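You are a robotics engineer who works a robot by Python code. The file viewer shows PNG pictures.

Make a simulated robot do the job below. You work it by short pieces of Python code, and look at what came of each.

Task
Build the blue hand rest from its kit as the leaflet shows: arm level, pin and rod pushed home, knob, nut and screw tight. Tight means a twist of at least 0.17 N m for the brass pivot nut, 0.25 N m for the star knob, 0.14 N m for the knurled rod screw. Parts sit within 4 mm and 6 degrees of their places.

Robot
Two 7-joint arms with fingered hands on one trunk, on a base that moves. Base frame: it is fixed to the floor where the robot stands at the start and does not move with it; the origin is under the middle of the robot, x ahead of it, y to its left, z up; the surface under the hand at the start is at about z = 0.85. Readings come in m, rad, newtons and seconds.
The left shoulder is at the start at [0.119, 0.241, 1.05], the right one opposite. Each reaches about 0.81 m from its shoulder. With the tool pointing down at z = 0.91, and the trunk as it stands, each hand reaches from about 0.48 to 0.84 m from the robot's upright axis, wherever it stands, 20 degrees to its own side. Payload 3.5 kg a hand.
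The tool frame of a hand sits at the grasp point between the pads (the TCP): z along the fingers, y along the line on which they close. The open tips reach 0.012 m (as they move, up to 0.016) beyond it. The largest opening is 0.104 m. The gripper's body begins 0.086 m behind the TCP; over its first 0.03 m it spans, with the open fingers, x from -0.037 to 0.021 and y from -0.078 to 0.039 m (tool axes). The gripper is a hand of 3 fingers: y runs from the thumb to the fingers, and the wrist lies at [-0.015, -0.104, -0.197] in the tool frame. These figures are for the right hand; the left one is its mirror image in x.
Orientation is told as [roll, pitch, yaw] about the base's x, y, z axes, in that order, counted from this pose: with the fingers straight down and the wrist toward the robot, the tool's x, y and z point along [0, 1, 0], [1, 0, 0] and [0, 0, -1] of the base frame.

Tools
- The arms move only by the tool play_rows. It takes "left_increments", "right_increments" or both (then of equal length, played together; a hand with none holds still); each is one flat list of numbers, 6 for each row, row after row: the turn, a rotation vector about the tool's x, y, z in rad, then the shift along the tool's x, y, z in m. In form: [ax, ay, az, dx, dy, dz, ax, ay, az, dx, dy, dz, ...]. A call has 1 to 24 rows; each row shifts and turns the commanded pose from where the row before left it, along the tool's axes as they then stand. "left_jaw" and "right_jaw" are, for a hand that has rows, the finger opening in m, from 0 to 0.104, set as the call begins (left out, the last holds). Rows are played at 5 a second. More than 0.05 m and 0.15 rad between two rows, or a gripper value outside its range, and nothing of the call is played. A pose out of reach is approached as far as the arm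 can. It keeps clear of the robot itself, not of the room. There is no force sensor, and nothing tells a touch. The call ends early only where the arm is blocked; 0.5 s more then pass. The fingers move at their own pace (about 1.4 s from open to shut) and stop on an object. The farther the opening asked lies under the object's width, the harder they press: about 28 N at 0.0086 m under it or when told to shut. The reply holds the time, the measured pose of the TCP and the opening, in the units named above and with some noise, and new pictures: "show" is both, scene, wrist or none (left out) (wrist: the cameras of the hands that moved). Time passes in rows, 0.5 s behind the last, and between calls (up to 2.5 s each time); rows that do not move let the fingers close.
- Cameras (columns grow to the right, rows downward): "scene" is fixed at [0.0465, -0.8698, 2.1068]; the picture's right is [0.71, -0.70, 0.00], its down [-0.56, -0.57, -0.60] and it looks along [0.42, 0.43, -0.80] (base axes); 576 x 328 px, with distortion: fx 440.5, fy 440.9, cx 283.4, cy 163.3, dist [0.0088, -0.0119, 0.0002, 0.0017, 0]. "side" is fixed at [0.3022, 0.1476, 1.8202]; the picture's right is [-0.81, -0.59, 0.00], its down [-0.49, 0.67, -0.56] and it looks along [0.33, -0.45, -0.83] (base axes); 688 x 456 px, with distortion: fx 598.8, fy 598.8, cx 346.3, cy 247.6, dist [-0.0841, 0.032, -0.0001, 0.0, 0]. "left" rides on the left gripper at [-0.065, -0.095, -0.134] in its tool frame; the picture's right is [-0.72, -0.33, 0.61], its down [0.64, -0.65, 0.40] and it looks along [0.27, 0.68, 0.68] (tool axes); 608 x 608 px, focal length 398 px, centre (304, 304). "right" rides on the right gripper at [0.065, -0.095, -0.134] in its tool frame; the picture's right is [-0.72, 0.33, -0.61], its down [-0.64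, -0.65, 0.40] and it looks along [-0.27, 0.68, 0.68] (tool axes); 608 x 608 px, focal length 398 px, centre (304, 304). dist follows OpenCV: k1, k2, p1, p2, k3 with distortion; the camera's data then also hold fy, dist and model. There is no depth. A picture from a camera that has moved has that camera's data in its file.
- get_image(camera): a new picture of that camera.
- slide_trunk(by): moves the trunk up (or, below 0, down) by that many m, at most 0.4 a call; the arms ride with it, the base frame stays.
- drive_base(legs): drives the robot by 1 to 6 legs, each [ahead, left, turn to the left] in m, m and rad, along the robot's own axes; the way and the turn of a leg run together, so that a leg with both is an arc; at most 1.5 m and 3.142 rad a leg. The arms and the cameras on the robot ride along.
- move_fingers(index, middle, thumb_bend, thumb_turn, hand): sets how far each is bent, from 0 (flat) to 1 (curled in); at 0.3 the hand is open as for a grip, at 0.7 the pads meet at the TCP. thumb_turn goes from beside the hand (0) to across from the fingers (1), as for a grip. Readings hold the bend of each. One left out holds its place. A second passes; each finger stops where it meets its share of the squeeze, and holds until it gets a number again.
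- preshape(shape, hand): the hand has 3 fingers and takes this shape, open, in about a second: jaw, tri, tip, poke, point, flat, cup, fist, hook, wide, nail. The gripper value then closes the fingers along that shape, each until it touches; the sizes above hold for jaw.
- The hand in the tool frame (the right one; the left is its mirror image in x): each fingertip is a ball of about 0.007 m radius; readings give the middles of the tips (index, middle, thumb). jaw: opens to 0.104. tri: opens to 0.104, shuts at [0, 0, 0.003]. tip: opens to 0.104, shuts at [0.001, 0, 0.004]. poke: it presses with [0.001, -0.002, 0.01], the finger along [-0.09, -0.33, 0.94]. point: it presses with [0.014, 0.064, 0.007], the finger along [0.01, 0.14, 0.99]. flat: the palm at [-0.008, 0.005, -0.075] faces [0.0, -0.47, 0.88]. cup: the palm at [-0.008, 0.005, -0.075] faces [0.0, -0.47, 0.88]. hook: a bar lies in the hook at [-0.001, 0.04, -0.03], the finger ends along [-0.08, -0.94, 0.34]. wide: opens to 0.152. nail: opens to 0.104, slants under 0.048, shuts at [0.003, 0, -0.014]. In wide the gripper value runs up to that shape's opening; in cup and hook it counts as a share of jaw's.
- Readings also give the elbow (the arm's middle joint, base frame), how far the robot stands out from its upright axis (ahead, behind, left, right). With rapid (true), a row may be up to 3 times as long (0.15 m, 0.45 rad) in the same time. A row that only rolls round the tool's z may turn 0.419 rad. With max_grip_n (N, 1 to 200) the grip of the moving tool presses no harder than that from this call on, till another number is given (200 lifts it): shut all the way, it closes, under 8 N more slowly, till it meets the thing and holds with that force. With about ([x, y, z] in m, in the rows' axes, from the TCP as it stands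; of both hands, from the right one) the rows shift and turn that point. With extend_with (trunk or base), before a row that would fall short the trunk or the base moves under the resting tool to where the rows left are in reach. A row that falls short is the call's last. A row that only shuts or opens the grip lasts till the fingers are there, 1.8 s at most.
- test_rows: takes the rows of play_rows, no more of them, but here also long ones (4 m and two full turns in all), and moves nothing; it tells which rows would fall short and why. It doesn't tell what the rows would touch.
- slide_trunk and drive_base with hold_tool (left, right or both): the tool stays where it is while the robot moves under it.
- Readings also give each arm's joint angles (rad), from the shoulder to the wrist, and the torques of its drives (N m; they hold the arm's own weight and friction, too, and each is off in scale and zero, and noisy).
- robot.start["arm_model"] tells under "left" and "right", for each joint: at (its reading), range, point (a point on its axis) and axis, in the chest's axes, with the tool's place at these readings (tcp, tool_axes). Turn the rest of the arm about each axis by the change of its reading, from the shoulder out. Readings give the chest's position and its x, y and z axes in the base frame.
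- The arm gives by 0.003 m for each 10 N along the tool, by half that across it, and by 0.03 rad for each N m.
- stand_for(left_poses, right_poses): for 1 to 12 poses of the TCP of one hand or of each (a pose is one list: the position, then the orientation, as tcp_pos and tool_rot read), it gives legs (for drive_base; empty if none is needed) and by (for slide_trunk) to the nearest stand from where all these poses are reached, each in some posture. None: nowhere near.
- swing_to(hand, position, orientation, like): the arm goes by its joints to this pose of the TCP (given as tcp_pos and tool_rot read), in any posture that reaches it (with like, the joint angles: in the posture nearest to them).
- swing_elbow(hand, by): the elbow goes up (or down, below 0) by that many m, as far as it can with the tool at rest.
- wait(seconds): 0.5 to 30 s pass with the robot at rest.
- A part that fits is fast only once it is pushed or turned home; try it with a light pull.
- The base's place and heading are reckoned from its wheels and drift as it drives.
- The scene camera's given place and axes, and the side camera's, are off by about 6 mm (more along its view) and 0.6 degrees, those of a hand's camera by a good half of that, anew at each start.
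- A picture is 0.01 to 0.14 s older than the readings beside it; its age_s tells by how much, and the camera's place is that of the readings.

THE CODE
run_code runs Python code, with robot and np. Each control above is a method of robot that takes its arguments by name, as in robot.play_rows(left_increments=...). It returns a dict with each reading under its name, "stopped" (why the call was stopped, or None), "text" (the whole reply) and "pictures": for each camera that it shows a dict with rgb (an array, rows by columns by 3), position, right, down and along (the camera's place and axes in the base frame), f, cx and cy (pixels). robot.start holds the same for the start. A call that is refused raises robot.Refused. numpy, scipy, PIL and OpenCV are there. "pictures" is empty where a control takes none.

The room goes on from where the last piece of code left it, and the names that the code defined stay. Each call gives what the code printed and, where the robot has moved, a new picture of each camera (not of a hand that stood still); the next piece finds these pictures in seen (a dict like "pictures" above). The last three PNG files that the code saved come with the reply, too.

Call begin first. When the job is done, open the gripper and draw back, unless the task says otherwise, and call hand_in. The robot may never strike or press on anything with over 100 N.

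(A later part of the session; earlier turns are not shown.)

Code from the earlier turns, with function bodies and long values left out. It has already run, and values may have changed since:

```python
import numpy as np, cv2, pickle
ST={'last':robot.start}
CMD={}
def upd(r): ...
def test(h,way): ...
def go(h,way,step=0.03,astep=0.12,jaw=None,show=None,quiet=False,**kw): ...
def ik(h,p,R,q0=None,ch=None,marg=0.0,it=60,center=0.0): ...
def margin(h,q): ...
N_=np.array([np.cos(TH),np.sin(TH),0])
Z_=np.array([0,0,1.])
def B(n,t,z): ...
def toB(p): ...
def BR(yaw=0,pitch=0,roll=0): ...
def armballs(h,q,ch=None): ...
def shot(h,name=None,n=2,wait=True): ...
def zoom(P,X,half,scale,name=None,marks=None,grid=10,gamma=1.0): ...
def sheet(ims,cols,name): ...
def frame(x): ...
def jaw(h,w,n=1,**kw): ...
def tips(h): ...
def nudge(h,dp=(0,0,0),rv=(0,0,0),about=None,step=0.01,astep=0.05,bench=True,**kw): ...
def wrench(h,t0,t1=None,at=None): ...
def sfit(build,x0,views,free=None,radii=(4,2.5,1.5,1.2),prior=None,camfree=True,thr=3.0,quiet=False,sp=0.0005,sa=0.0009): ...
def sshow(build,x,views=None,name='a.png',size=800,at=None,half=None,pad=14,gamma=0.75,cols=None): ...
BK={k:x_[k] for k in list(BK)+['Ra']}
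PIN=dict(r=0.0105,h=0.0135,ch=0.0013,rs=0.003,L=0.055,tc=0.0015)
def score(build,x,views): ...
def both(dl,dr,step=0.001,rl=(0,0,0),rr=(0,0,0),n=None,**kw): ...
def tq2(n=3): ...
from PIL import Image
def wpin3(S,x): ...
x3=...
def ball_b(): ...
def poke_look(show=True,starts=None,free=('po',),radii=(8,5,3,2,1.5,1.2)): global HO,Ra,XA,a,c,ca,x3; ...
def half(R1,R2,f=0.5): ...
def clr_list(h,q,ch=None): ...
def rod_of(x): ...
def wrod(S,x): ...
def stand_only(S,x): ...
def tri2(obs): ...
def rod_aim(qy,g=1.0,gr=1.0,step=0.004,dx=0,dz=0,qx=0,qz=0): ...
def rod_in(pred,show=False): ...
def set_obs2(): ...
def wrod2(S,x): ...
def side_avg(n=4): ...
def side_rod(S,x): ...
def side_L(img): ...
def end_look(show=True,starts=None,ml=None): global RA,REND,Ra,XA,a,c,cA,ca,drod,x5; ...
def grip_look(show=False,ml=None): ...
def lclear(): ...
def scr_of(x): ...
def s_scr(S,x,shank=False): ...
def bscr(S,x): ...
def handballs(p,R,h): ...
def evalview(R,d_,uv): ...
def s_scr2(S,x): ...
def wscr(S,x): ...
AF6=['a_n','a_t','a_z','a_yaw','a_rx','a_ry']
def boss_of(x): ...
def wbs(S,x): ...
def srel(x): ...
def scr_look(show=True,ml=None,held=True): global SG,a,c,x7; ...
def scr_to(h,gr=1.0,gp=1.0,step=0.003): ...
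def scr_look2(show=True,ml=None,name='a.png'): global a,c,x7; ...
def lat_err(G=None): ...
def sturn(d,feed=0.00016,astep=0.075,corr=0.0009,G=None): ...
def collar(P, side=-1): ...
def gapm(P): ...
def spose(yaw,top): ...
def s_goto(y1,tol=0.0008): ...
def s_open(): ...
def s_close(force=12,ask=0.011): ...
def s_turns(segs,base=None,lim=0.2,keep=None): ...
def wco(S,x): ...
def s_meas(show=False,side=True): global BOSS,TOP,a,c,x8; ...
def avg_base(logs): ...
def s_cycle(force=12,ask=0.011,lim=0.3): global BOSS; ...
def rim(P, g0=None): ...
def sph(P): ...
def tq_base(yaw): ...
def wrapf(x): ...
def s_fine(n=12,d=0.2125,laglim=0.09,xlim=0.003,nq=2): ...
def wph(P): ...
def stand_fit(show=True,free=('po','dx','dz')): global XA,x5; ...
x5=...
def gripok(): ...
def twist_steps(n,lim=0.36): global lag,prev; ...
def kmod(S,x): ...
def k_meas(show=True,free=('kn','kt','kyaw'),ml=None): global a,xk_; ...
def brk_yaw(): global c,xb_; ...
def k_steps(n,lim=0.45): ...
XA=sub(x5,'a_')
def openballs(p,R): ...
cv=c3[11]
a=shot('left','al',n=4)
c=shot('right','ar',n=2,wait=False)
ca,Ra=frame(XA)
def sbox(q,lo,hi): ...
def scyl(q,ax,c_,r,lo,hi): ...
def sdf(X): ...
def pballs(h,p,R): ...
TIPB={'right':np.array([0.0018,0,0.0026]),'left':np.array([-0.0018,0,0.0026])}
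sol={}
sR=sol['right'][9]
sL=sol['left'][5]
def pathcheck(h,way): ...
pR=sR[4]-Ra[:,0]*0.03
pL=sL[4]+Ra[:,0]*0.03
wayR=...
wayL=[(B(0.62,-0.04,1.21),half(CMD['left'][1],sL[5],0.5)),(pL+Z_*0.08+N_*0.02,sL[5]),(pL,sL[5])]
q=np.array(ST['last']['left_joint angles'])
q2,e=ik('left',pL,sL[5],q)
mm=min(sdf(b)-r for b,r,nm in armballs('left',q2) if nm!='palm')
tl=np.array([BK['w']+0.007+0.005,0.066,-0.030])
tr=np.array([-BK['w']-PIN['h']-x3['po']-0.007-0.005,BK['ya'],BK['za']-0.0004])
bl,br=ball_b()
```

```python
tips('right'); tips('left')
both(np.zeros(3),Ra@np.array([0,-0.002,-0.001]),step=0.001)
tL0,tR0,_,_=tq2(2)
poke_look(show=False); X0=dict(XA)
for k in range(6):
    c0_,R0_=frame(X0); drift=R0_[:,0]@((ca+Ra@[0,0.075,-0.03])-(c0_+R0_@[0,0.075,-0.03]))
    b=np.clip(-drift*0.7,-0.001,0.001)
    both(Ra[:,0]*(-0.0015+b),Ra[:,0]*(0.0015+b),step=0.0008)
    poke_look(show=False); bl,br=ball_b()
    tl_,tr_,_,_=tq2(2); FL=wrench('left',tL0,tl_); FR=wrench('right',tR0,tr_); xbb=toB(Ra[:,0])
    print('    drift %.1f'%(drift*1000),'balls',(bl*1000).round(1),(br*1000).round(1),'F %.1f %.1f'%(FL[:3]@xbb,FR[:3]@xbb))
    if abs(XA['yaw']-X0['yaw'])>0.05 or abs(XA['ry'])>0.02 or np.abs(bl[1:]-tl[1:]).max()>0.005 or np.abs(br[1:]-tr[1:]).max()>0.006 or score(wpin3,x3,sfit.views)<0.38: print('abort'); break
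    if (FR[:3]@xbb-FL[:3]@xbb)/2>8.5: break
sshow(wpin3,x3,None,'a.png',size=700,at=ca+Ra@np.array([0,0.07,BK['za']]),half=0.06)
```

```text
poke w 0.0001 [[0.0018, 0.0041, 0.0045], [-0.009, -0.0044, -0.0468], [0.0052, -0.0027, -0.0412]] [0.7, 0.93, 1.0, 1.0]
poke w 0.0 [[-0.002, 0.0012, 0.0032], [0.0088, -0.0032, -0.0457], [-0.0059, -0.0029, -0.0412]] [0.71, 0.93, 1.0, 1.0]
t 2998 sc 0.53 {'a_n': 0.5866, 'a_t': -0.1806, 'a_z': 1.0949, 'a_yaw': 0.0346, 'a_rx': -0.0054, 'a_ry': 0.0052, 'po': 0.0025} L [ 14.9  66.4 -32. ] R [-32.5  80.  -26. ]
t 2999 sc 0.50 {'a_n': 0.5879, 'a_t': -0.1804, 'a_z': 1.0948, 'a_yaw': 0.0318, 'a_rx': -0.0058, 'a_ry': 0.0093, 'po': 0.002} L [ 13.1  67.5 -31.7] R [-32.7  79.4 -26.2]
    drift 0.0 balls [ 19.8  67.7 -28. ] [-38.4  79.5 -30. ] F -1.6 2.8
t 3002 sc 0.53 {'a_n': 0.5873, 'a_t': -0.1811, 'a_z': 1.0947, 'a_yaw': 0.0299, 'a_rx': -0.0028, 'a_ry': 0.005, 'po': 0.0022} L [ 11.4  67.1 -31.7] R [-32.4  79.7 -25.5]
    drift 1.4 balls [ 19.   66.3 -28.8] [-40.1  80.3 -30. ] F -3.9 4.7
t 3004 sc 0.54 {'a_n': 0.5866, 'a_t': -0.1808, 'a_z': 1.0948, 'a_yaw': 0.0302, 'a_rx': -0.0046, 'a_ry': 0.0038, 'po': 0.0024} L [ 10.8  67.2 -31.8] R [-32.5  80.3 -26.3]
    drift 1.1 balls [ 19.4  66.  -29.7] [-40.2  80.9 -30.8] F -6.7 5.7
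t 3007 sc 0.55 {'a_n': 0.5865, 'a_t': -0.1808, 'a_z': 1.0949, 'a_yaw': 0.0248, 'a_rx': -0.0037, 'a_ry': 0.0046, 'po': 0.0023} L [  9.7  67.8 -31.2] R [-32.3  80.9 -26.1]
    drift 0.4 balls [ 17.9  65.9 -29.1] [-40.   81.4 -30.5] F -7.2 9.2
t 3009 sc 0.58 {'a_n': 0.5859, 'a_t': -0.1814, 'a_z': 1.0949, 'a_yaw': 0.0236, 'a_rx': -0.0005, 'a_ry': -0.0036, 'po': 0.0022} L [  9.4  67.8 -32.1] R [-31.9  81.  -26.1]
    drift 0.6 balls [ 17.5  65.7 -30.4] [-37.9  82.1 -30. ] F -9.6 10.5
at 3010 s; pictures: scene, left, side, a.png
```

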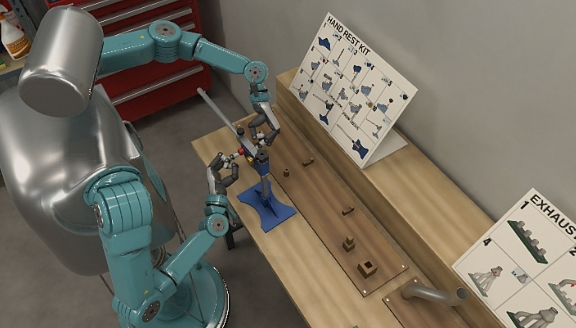

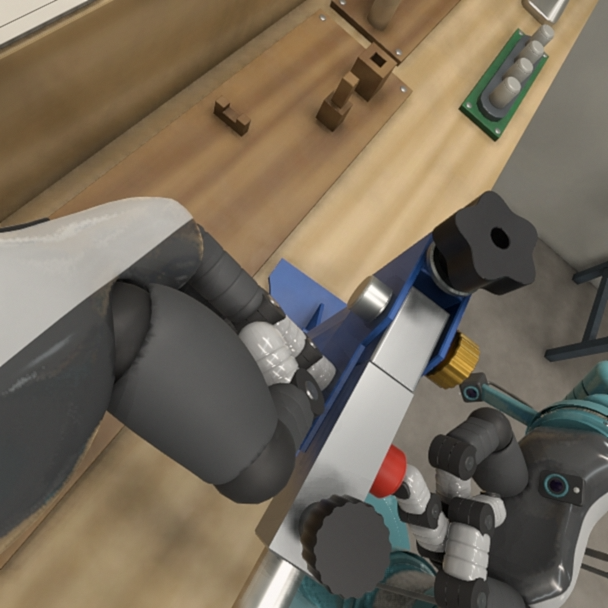

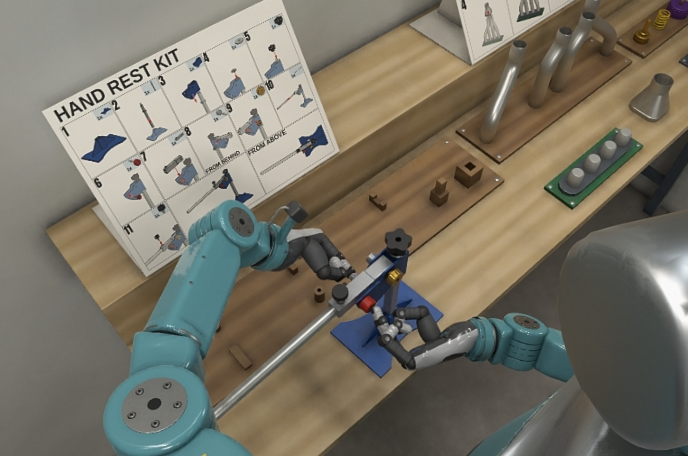

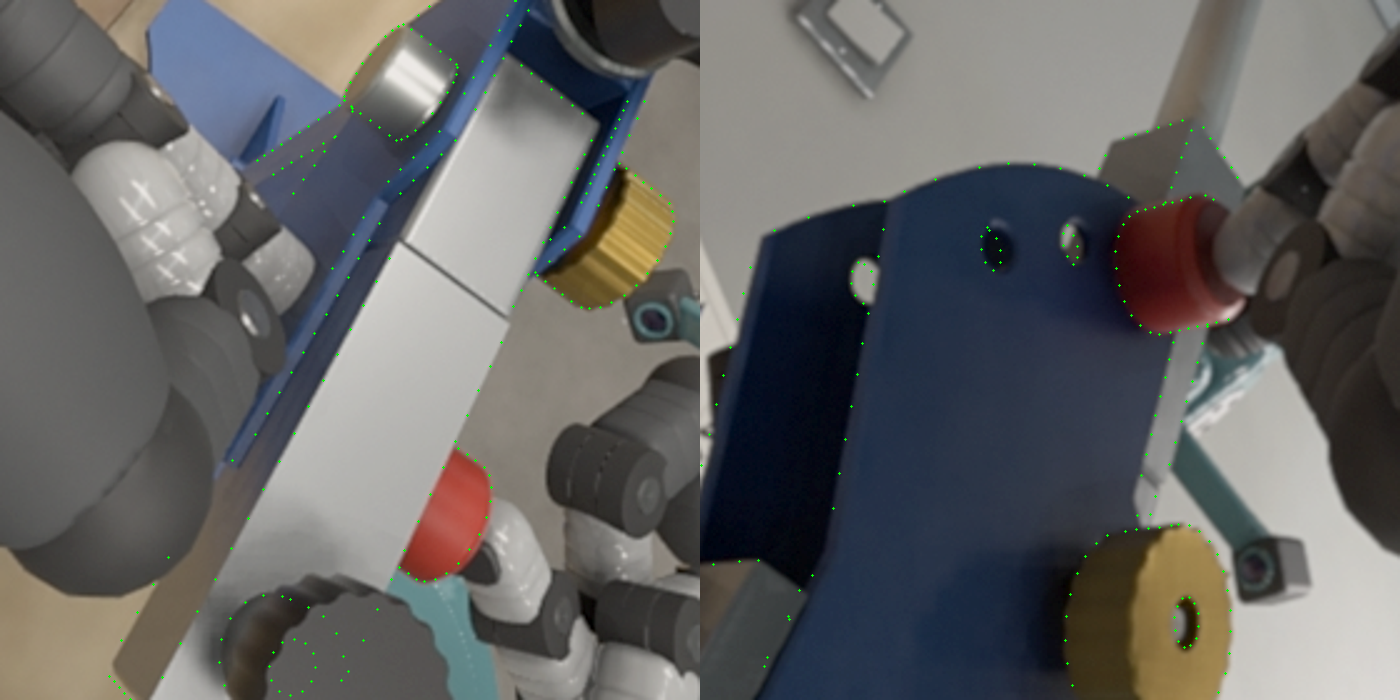

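```python
both(Ra[:,0]*0.010,-Ra[:,0]*0.010,step=0.002)
both(Ra[:,0]*0.022,-Ra[:,0]*0.022,step=0.005)
poke_look(show=False); print([(b*1000).round(1) for b in ball_b()])
set_obs2()
pv,Rv=cv[5]+Ra[:,0]*0.0065+Z_*0.003,cv[6]
p_,R_=CMD['left']
wayL=[(p_+N_*0.025+Z_*0.04,R_),(pv+N_*0.015+Z_*0.05,half(R_,Rv,0.6)),(pv+N_*0.005+Z_*0.02,Rv),(pv,Rv)]
m=pathcheck('left',wayL); tt=test('left',wayL); print(tt)
if m>12 and tt.startswith('every row'):
    go('left',wayL,step=0.012,astep=0.08); lclear()
    Pb=a=shot('left','al',n=8); ca,Ra=frame(XA); pinp=ca+Ra@[-BK['w']-0.001,BK['ya'],BK['za']]; print(Ra.T@(a['position']-pinp))
    zoom(a,pinp-Ra[:,0]*0.001,48,9,'a.png',gamma=0.7,grid=0)
```

```text
t 3014 sc 0.55 {'a_n': 0.5866, 'a_t': -0.1808, 'a_z': 1.0947, 'a_yaw': 0.0321, 'a_rx': -0.0031, 'a_ry': -0.0001, 'po': 0.0028} L [ 36.1  66.5 -31.7] R [-58.   79.7 -26.1]
[array([ 42.7,  66.8, -28.1]), array([-66. ,  80.7, -29.6])]
left [(18, 99, 0.48), (25, 103, 0.45), (33, 107, 0.43), (41, 113, 0.4), (50, 120, 0.38), (55, 135, 0.39), (62, 147, 0.42), (69, 156, 0.45), (74, 156, 0.48), (81, 153, 0.52), (78, 140, 0.54), (76, 128, 0.55), (73, 115, 0.56), (63, 102, 0.57), (52, 88, 0.57), (49, 84, 0.58), (45, 80, 0.58), (42, 76, 0.58), (39, 73, 0.58), (36, 69, 0.58)]
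every row is in reach
left fingertips at the last pose, as now bent (base frame): [[0.641, -0.191, 1.076], [0.644, -0.205, 1.125], [0.631, -0.207, 1.116]]
left t 3018.6 p [ 0.6416 -0.1909  1.0778] rpy [ 0.255  0.366 -1.192] w 0.0 err mm [-0.3  0.2 -2.3] mrad [-0. -4. -0.] q [1.845, 0.099, -2.046, 1.424, 1.562, -0.96, 0.276]
elbow [0.51  0.19  1.398] margin 0.50 {'upper': (0.254, 'rod'), 'fore': (0.122, 'scr'), 'wrist': (0.087, 'scr'), 'palm': (0.041, 'scr'), 'cam': (0.065, 'scr')}
[-0.0032  0.0331  0.1488]
at 3019 s; pictures: scene, right, left, side, a.png
```

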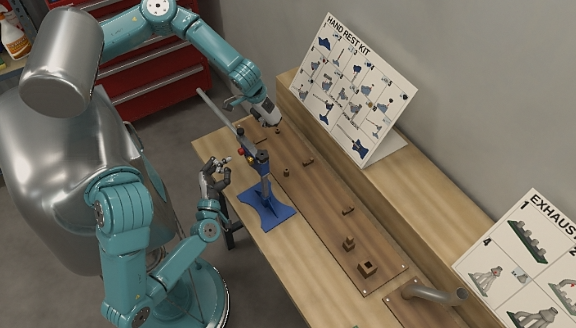

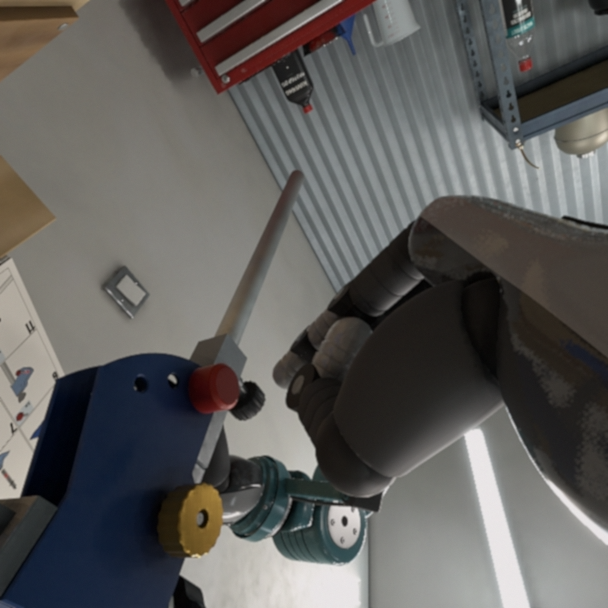

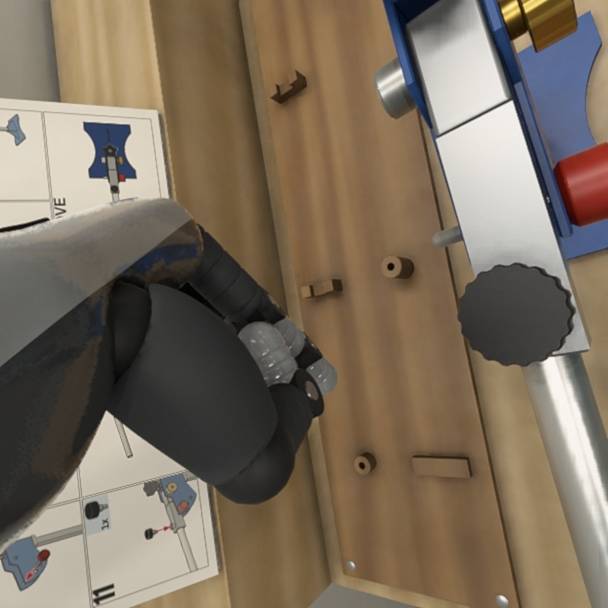

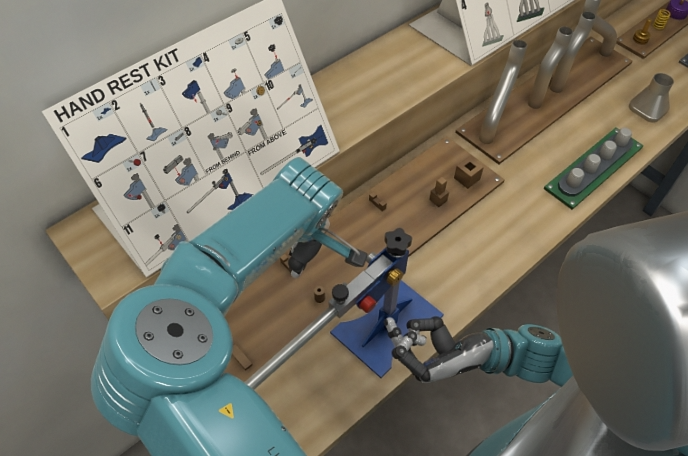

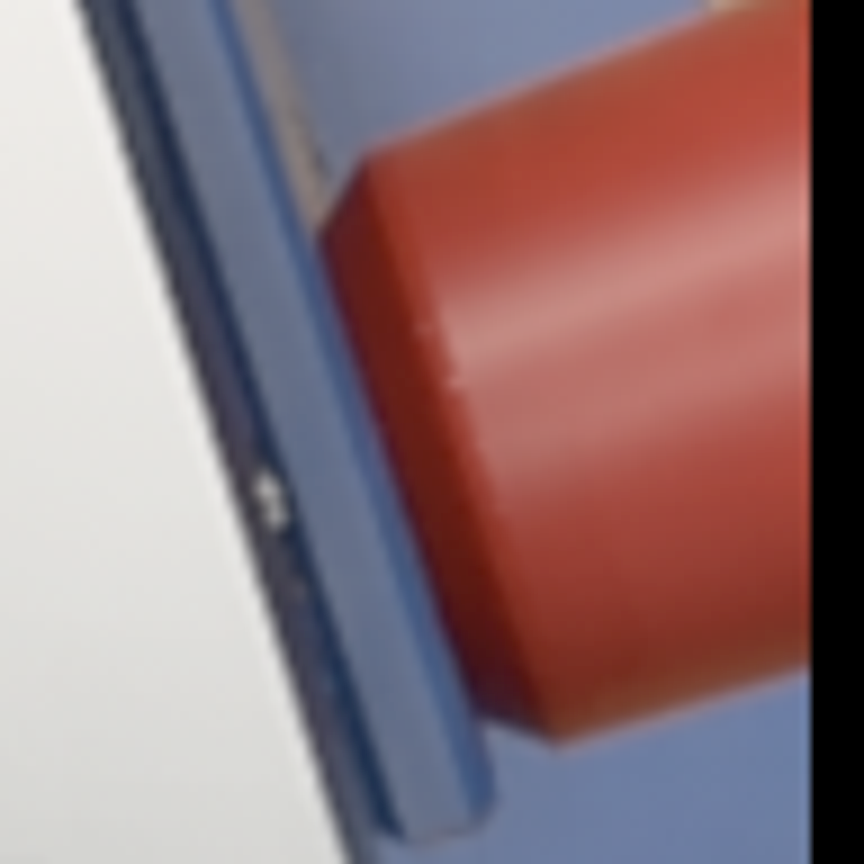

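```python
p_,R_=CMD['left']
wayL=[(p_+Z_*0.05+N_*0.008,R_),(p_+Z_*0.14+N_*0.005,R_),(B(0.61,0.06,1.25),BR(-0.5))]
m=pathcheck('left',wayL); tt=test('left',wayL); print(tt)
assert m>25 and tt.startswith('every row')
go('left',wayL,step=0.02,astep=0.08); lclear()
nudge('right',(-0.02,-0.02,0),step=0.01)
r=upd(robot.drive_base(legs=[[-0.24,0.0,0.0]])); print(r['stopped'],r['robot x, y, heading'])
for h in ('left','right'):
    r=upd(robot.preshape(shape='jaw',hand=h)); jaw(h,0.08,3,max_grip_n=200); tips(h)
    print(toB(np.array(ST['last'][h+'_tcp_pos'])).round(3))
upd(robot.wait(seconds=5))
img=side_avg(6); side_L(img)
S1=robot.get_image(camera='scene')['pictures']['scene']; D1=robot.get_image(camera='side')['pictures']['side']
st=robot.start['pictures']; print(list(st))
def up(x,k): return Image.fromarray(np.asarray(x['rgb']).astype(np.uint8)).resize((int(x['rgb'].shape[1]*k),int(x['rgb'].shape[0]*k)),Image.BICUBIC)
sheet([up(st['scene'],1.6),up(S1,1.6)],2,'a.png')
if 'side' in st: sheet([up(st['side'],1.35),up(D1,1.35)],2,'b.png')
```

```text
left [(43, 78, 0.56), (51, 88, 0.58), (59, 98, 0.58), (67, 108, 0.58), (74, 118, 0.57), (78, 136, 0.57), (85, 154, 0.57), (95, 172, 0.57), (106, 190, 0.57), (120, 208, 0.56), (121, 214, 0.61), (127, 223, 0.64), (137, 234, 0.67), (150, 247, 0.53), (156, 262, 0.41)]
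every row is in reach
left fingertips at the last pose, as now bent (base frame): [[0.608, -0.072, 1.246], [0.612, -0.06, 1.296], [0.603, -0.072, 1.29]]
left t 3023.0 p [ 0.6087 -0.0678  1.2487] rpy [-0.003 -0.003 -0.711] w 0.0 err mm [-0.2  2.5 -1.3] mrad [-4. -0.  2.] q [2.271, 0.775, -1.969, 2.11, 1.499, -0.967, 0.923]
elbow [0.405 0.378 1.475] margin 0.40 {'upper': (0.357, 'rod'), 'fore': (0.307, 'rod'), 'wrist': (0.27, 'rod'), 'palm': (0.209, 'rod'), 'cam': (0.261, 'scr')}
right t 3024.1 p [ 0.458  -0.2245  1.0665] rpy [-1.938  0.006  1.578] w 0.0001 err mm [ 0.4 -0.   0.1] mrad [-4.  1. -1.] q [-0.482, 0.271, -0.302, 2.025, 2.318, -0.67, 2.279]
None [-0.0815, -0.0306, -0.23]
jaw w 0.0802 [[-0.0057, 0.0472, 0.0043], [0.0116, 0.0469, 0.0045], [0.0006, -0.0482, 0.0027]] [0.39, 0.4, 0.39, 0.99]
[0.365 0.065 1.249]
jaw w 0.0788 [[0.006, 0.0471, 0.0044], [-0.0108, 0.0477, 0.0041], [0.0008, -0.0481, 0.0024]] [0.39, 0.39, 0.4, 0.98]
[ 0.249 -0.119  1.067]
{'n': 0.572, 't': -0.0427, 'yaw': 0.06, 'dy': -0.0002, 'L': 0.2558} sc 0.77
['scene', 'right', 'left', 'side']
at 3035 s; pictures: scene, right, left, side, a.png, b.png
```

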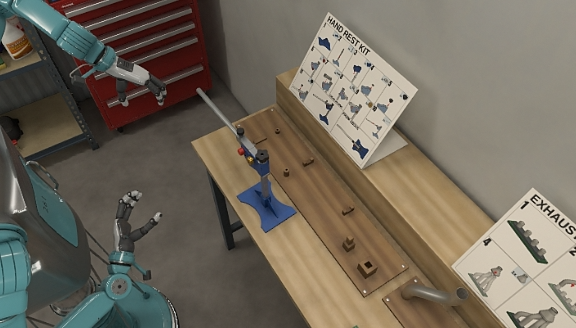

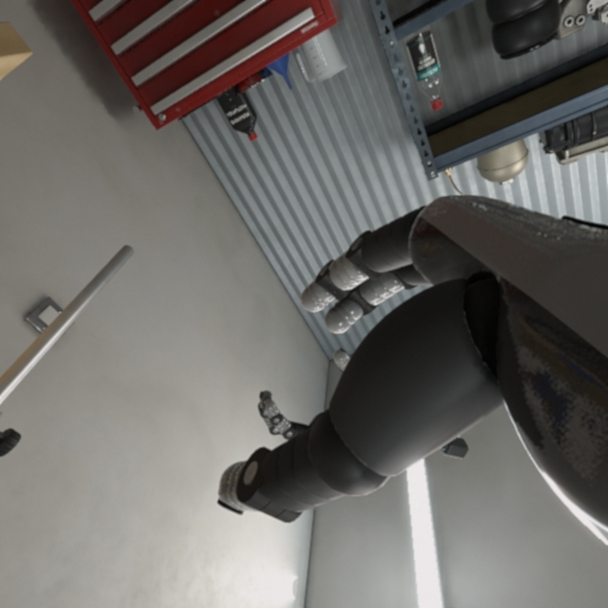

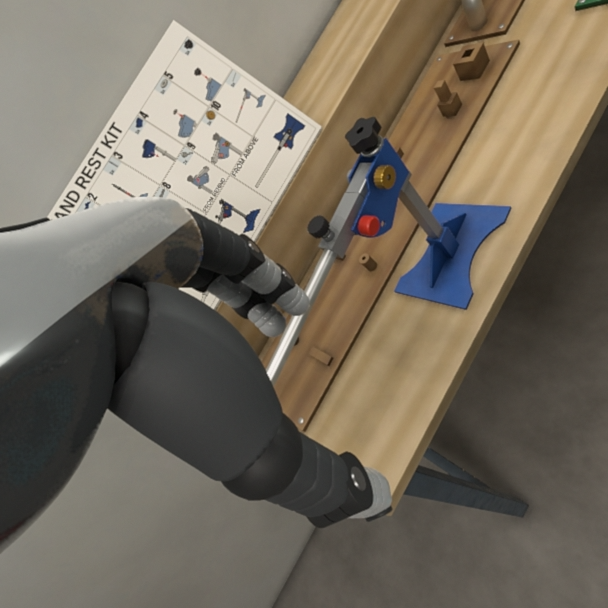

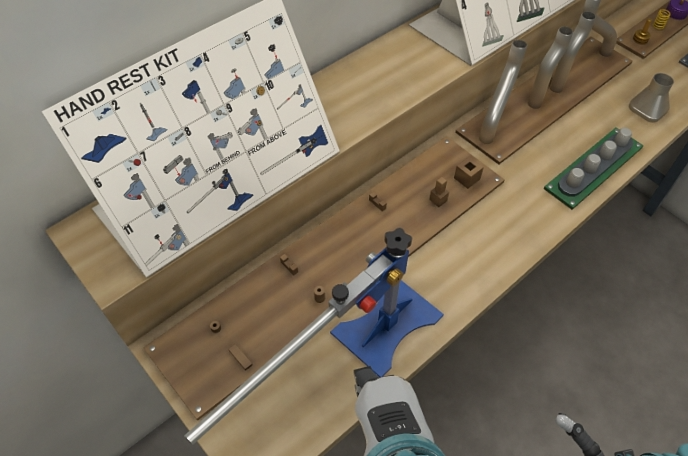

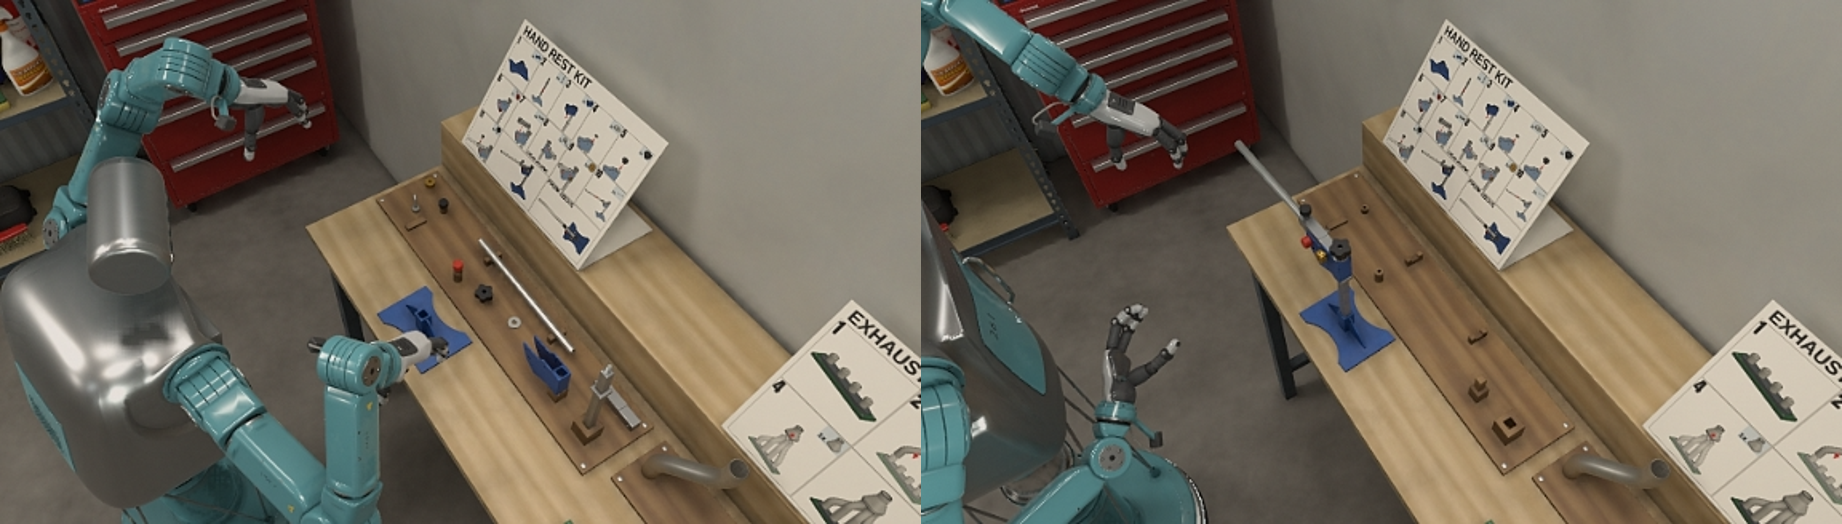

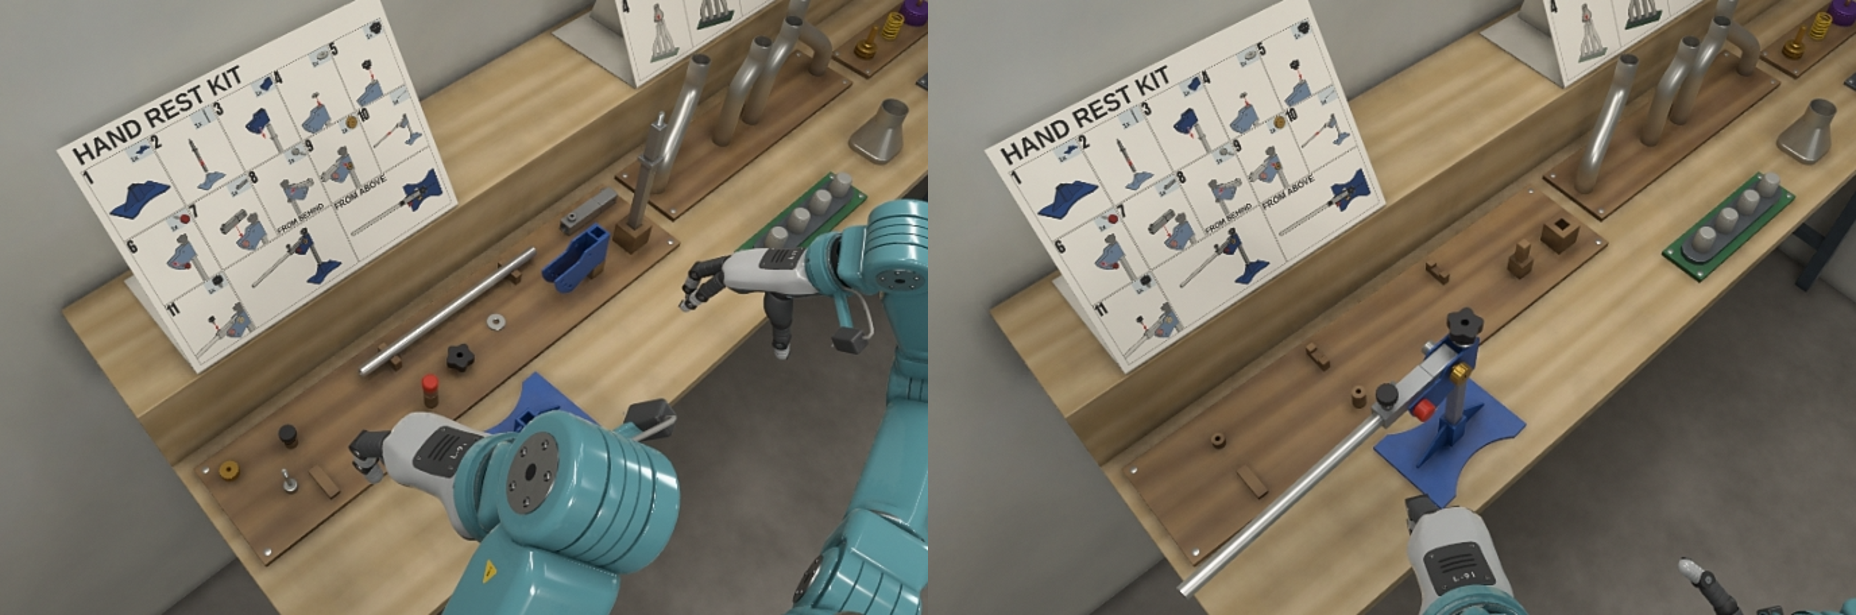

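Request:
hand_in()

```text
Handed in.
```

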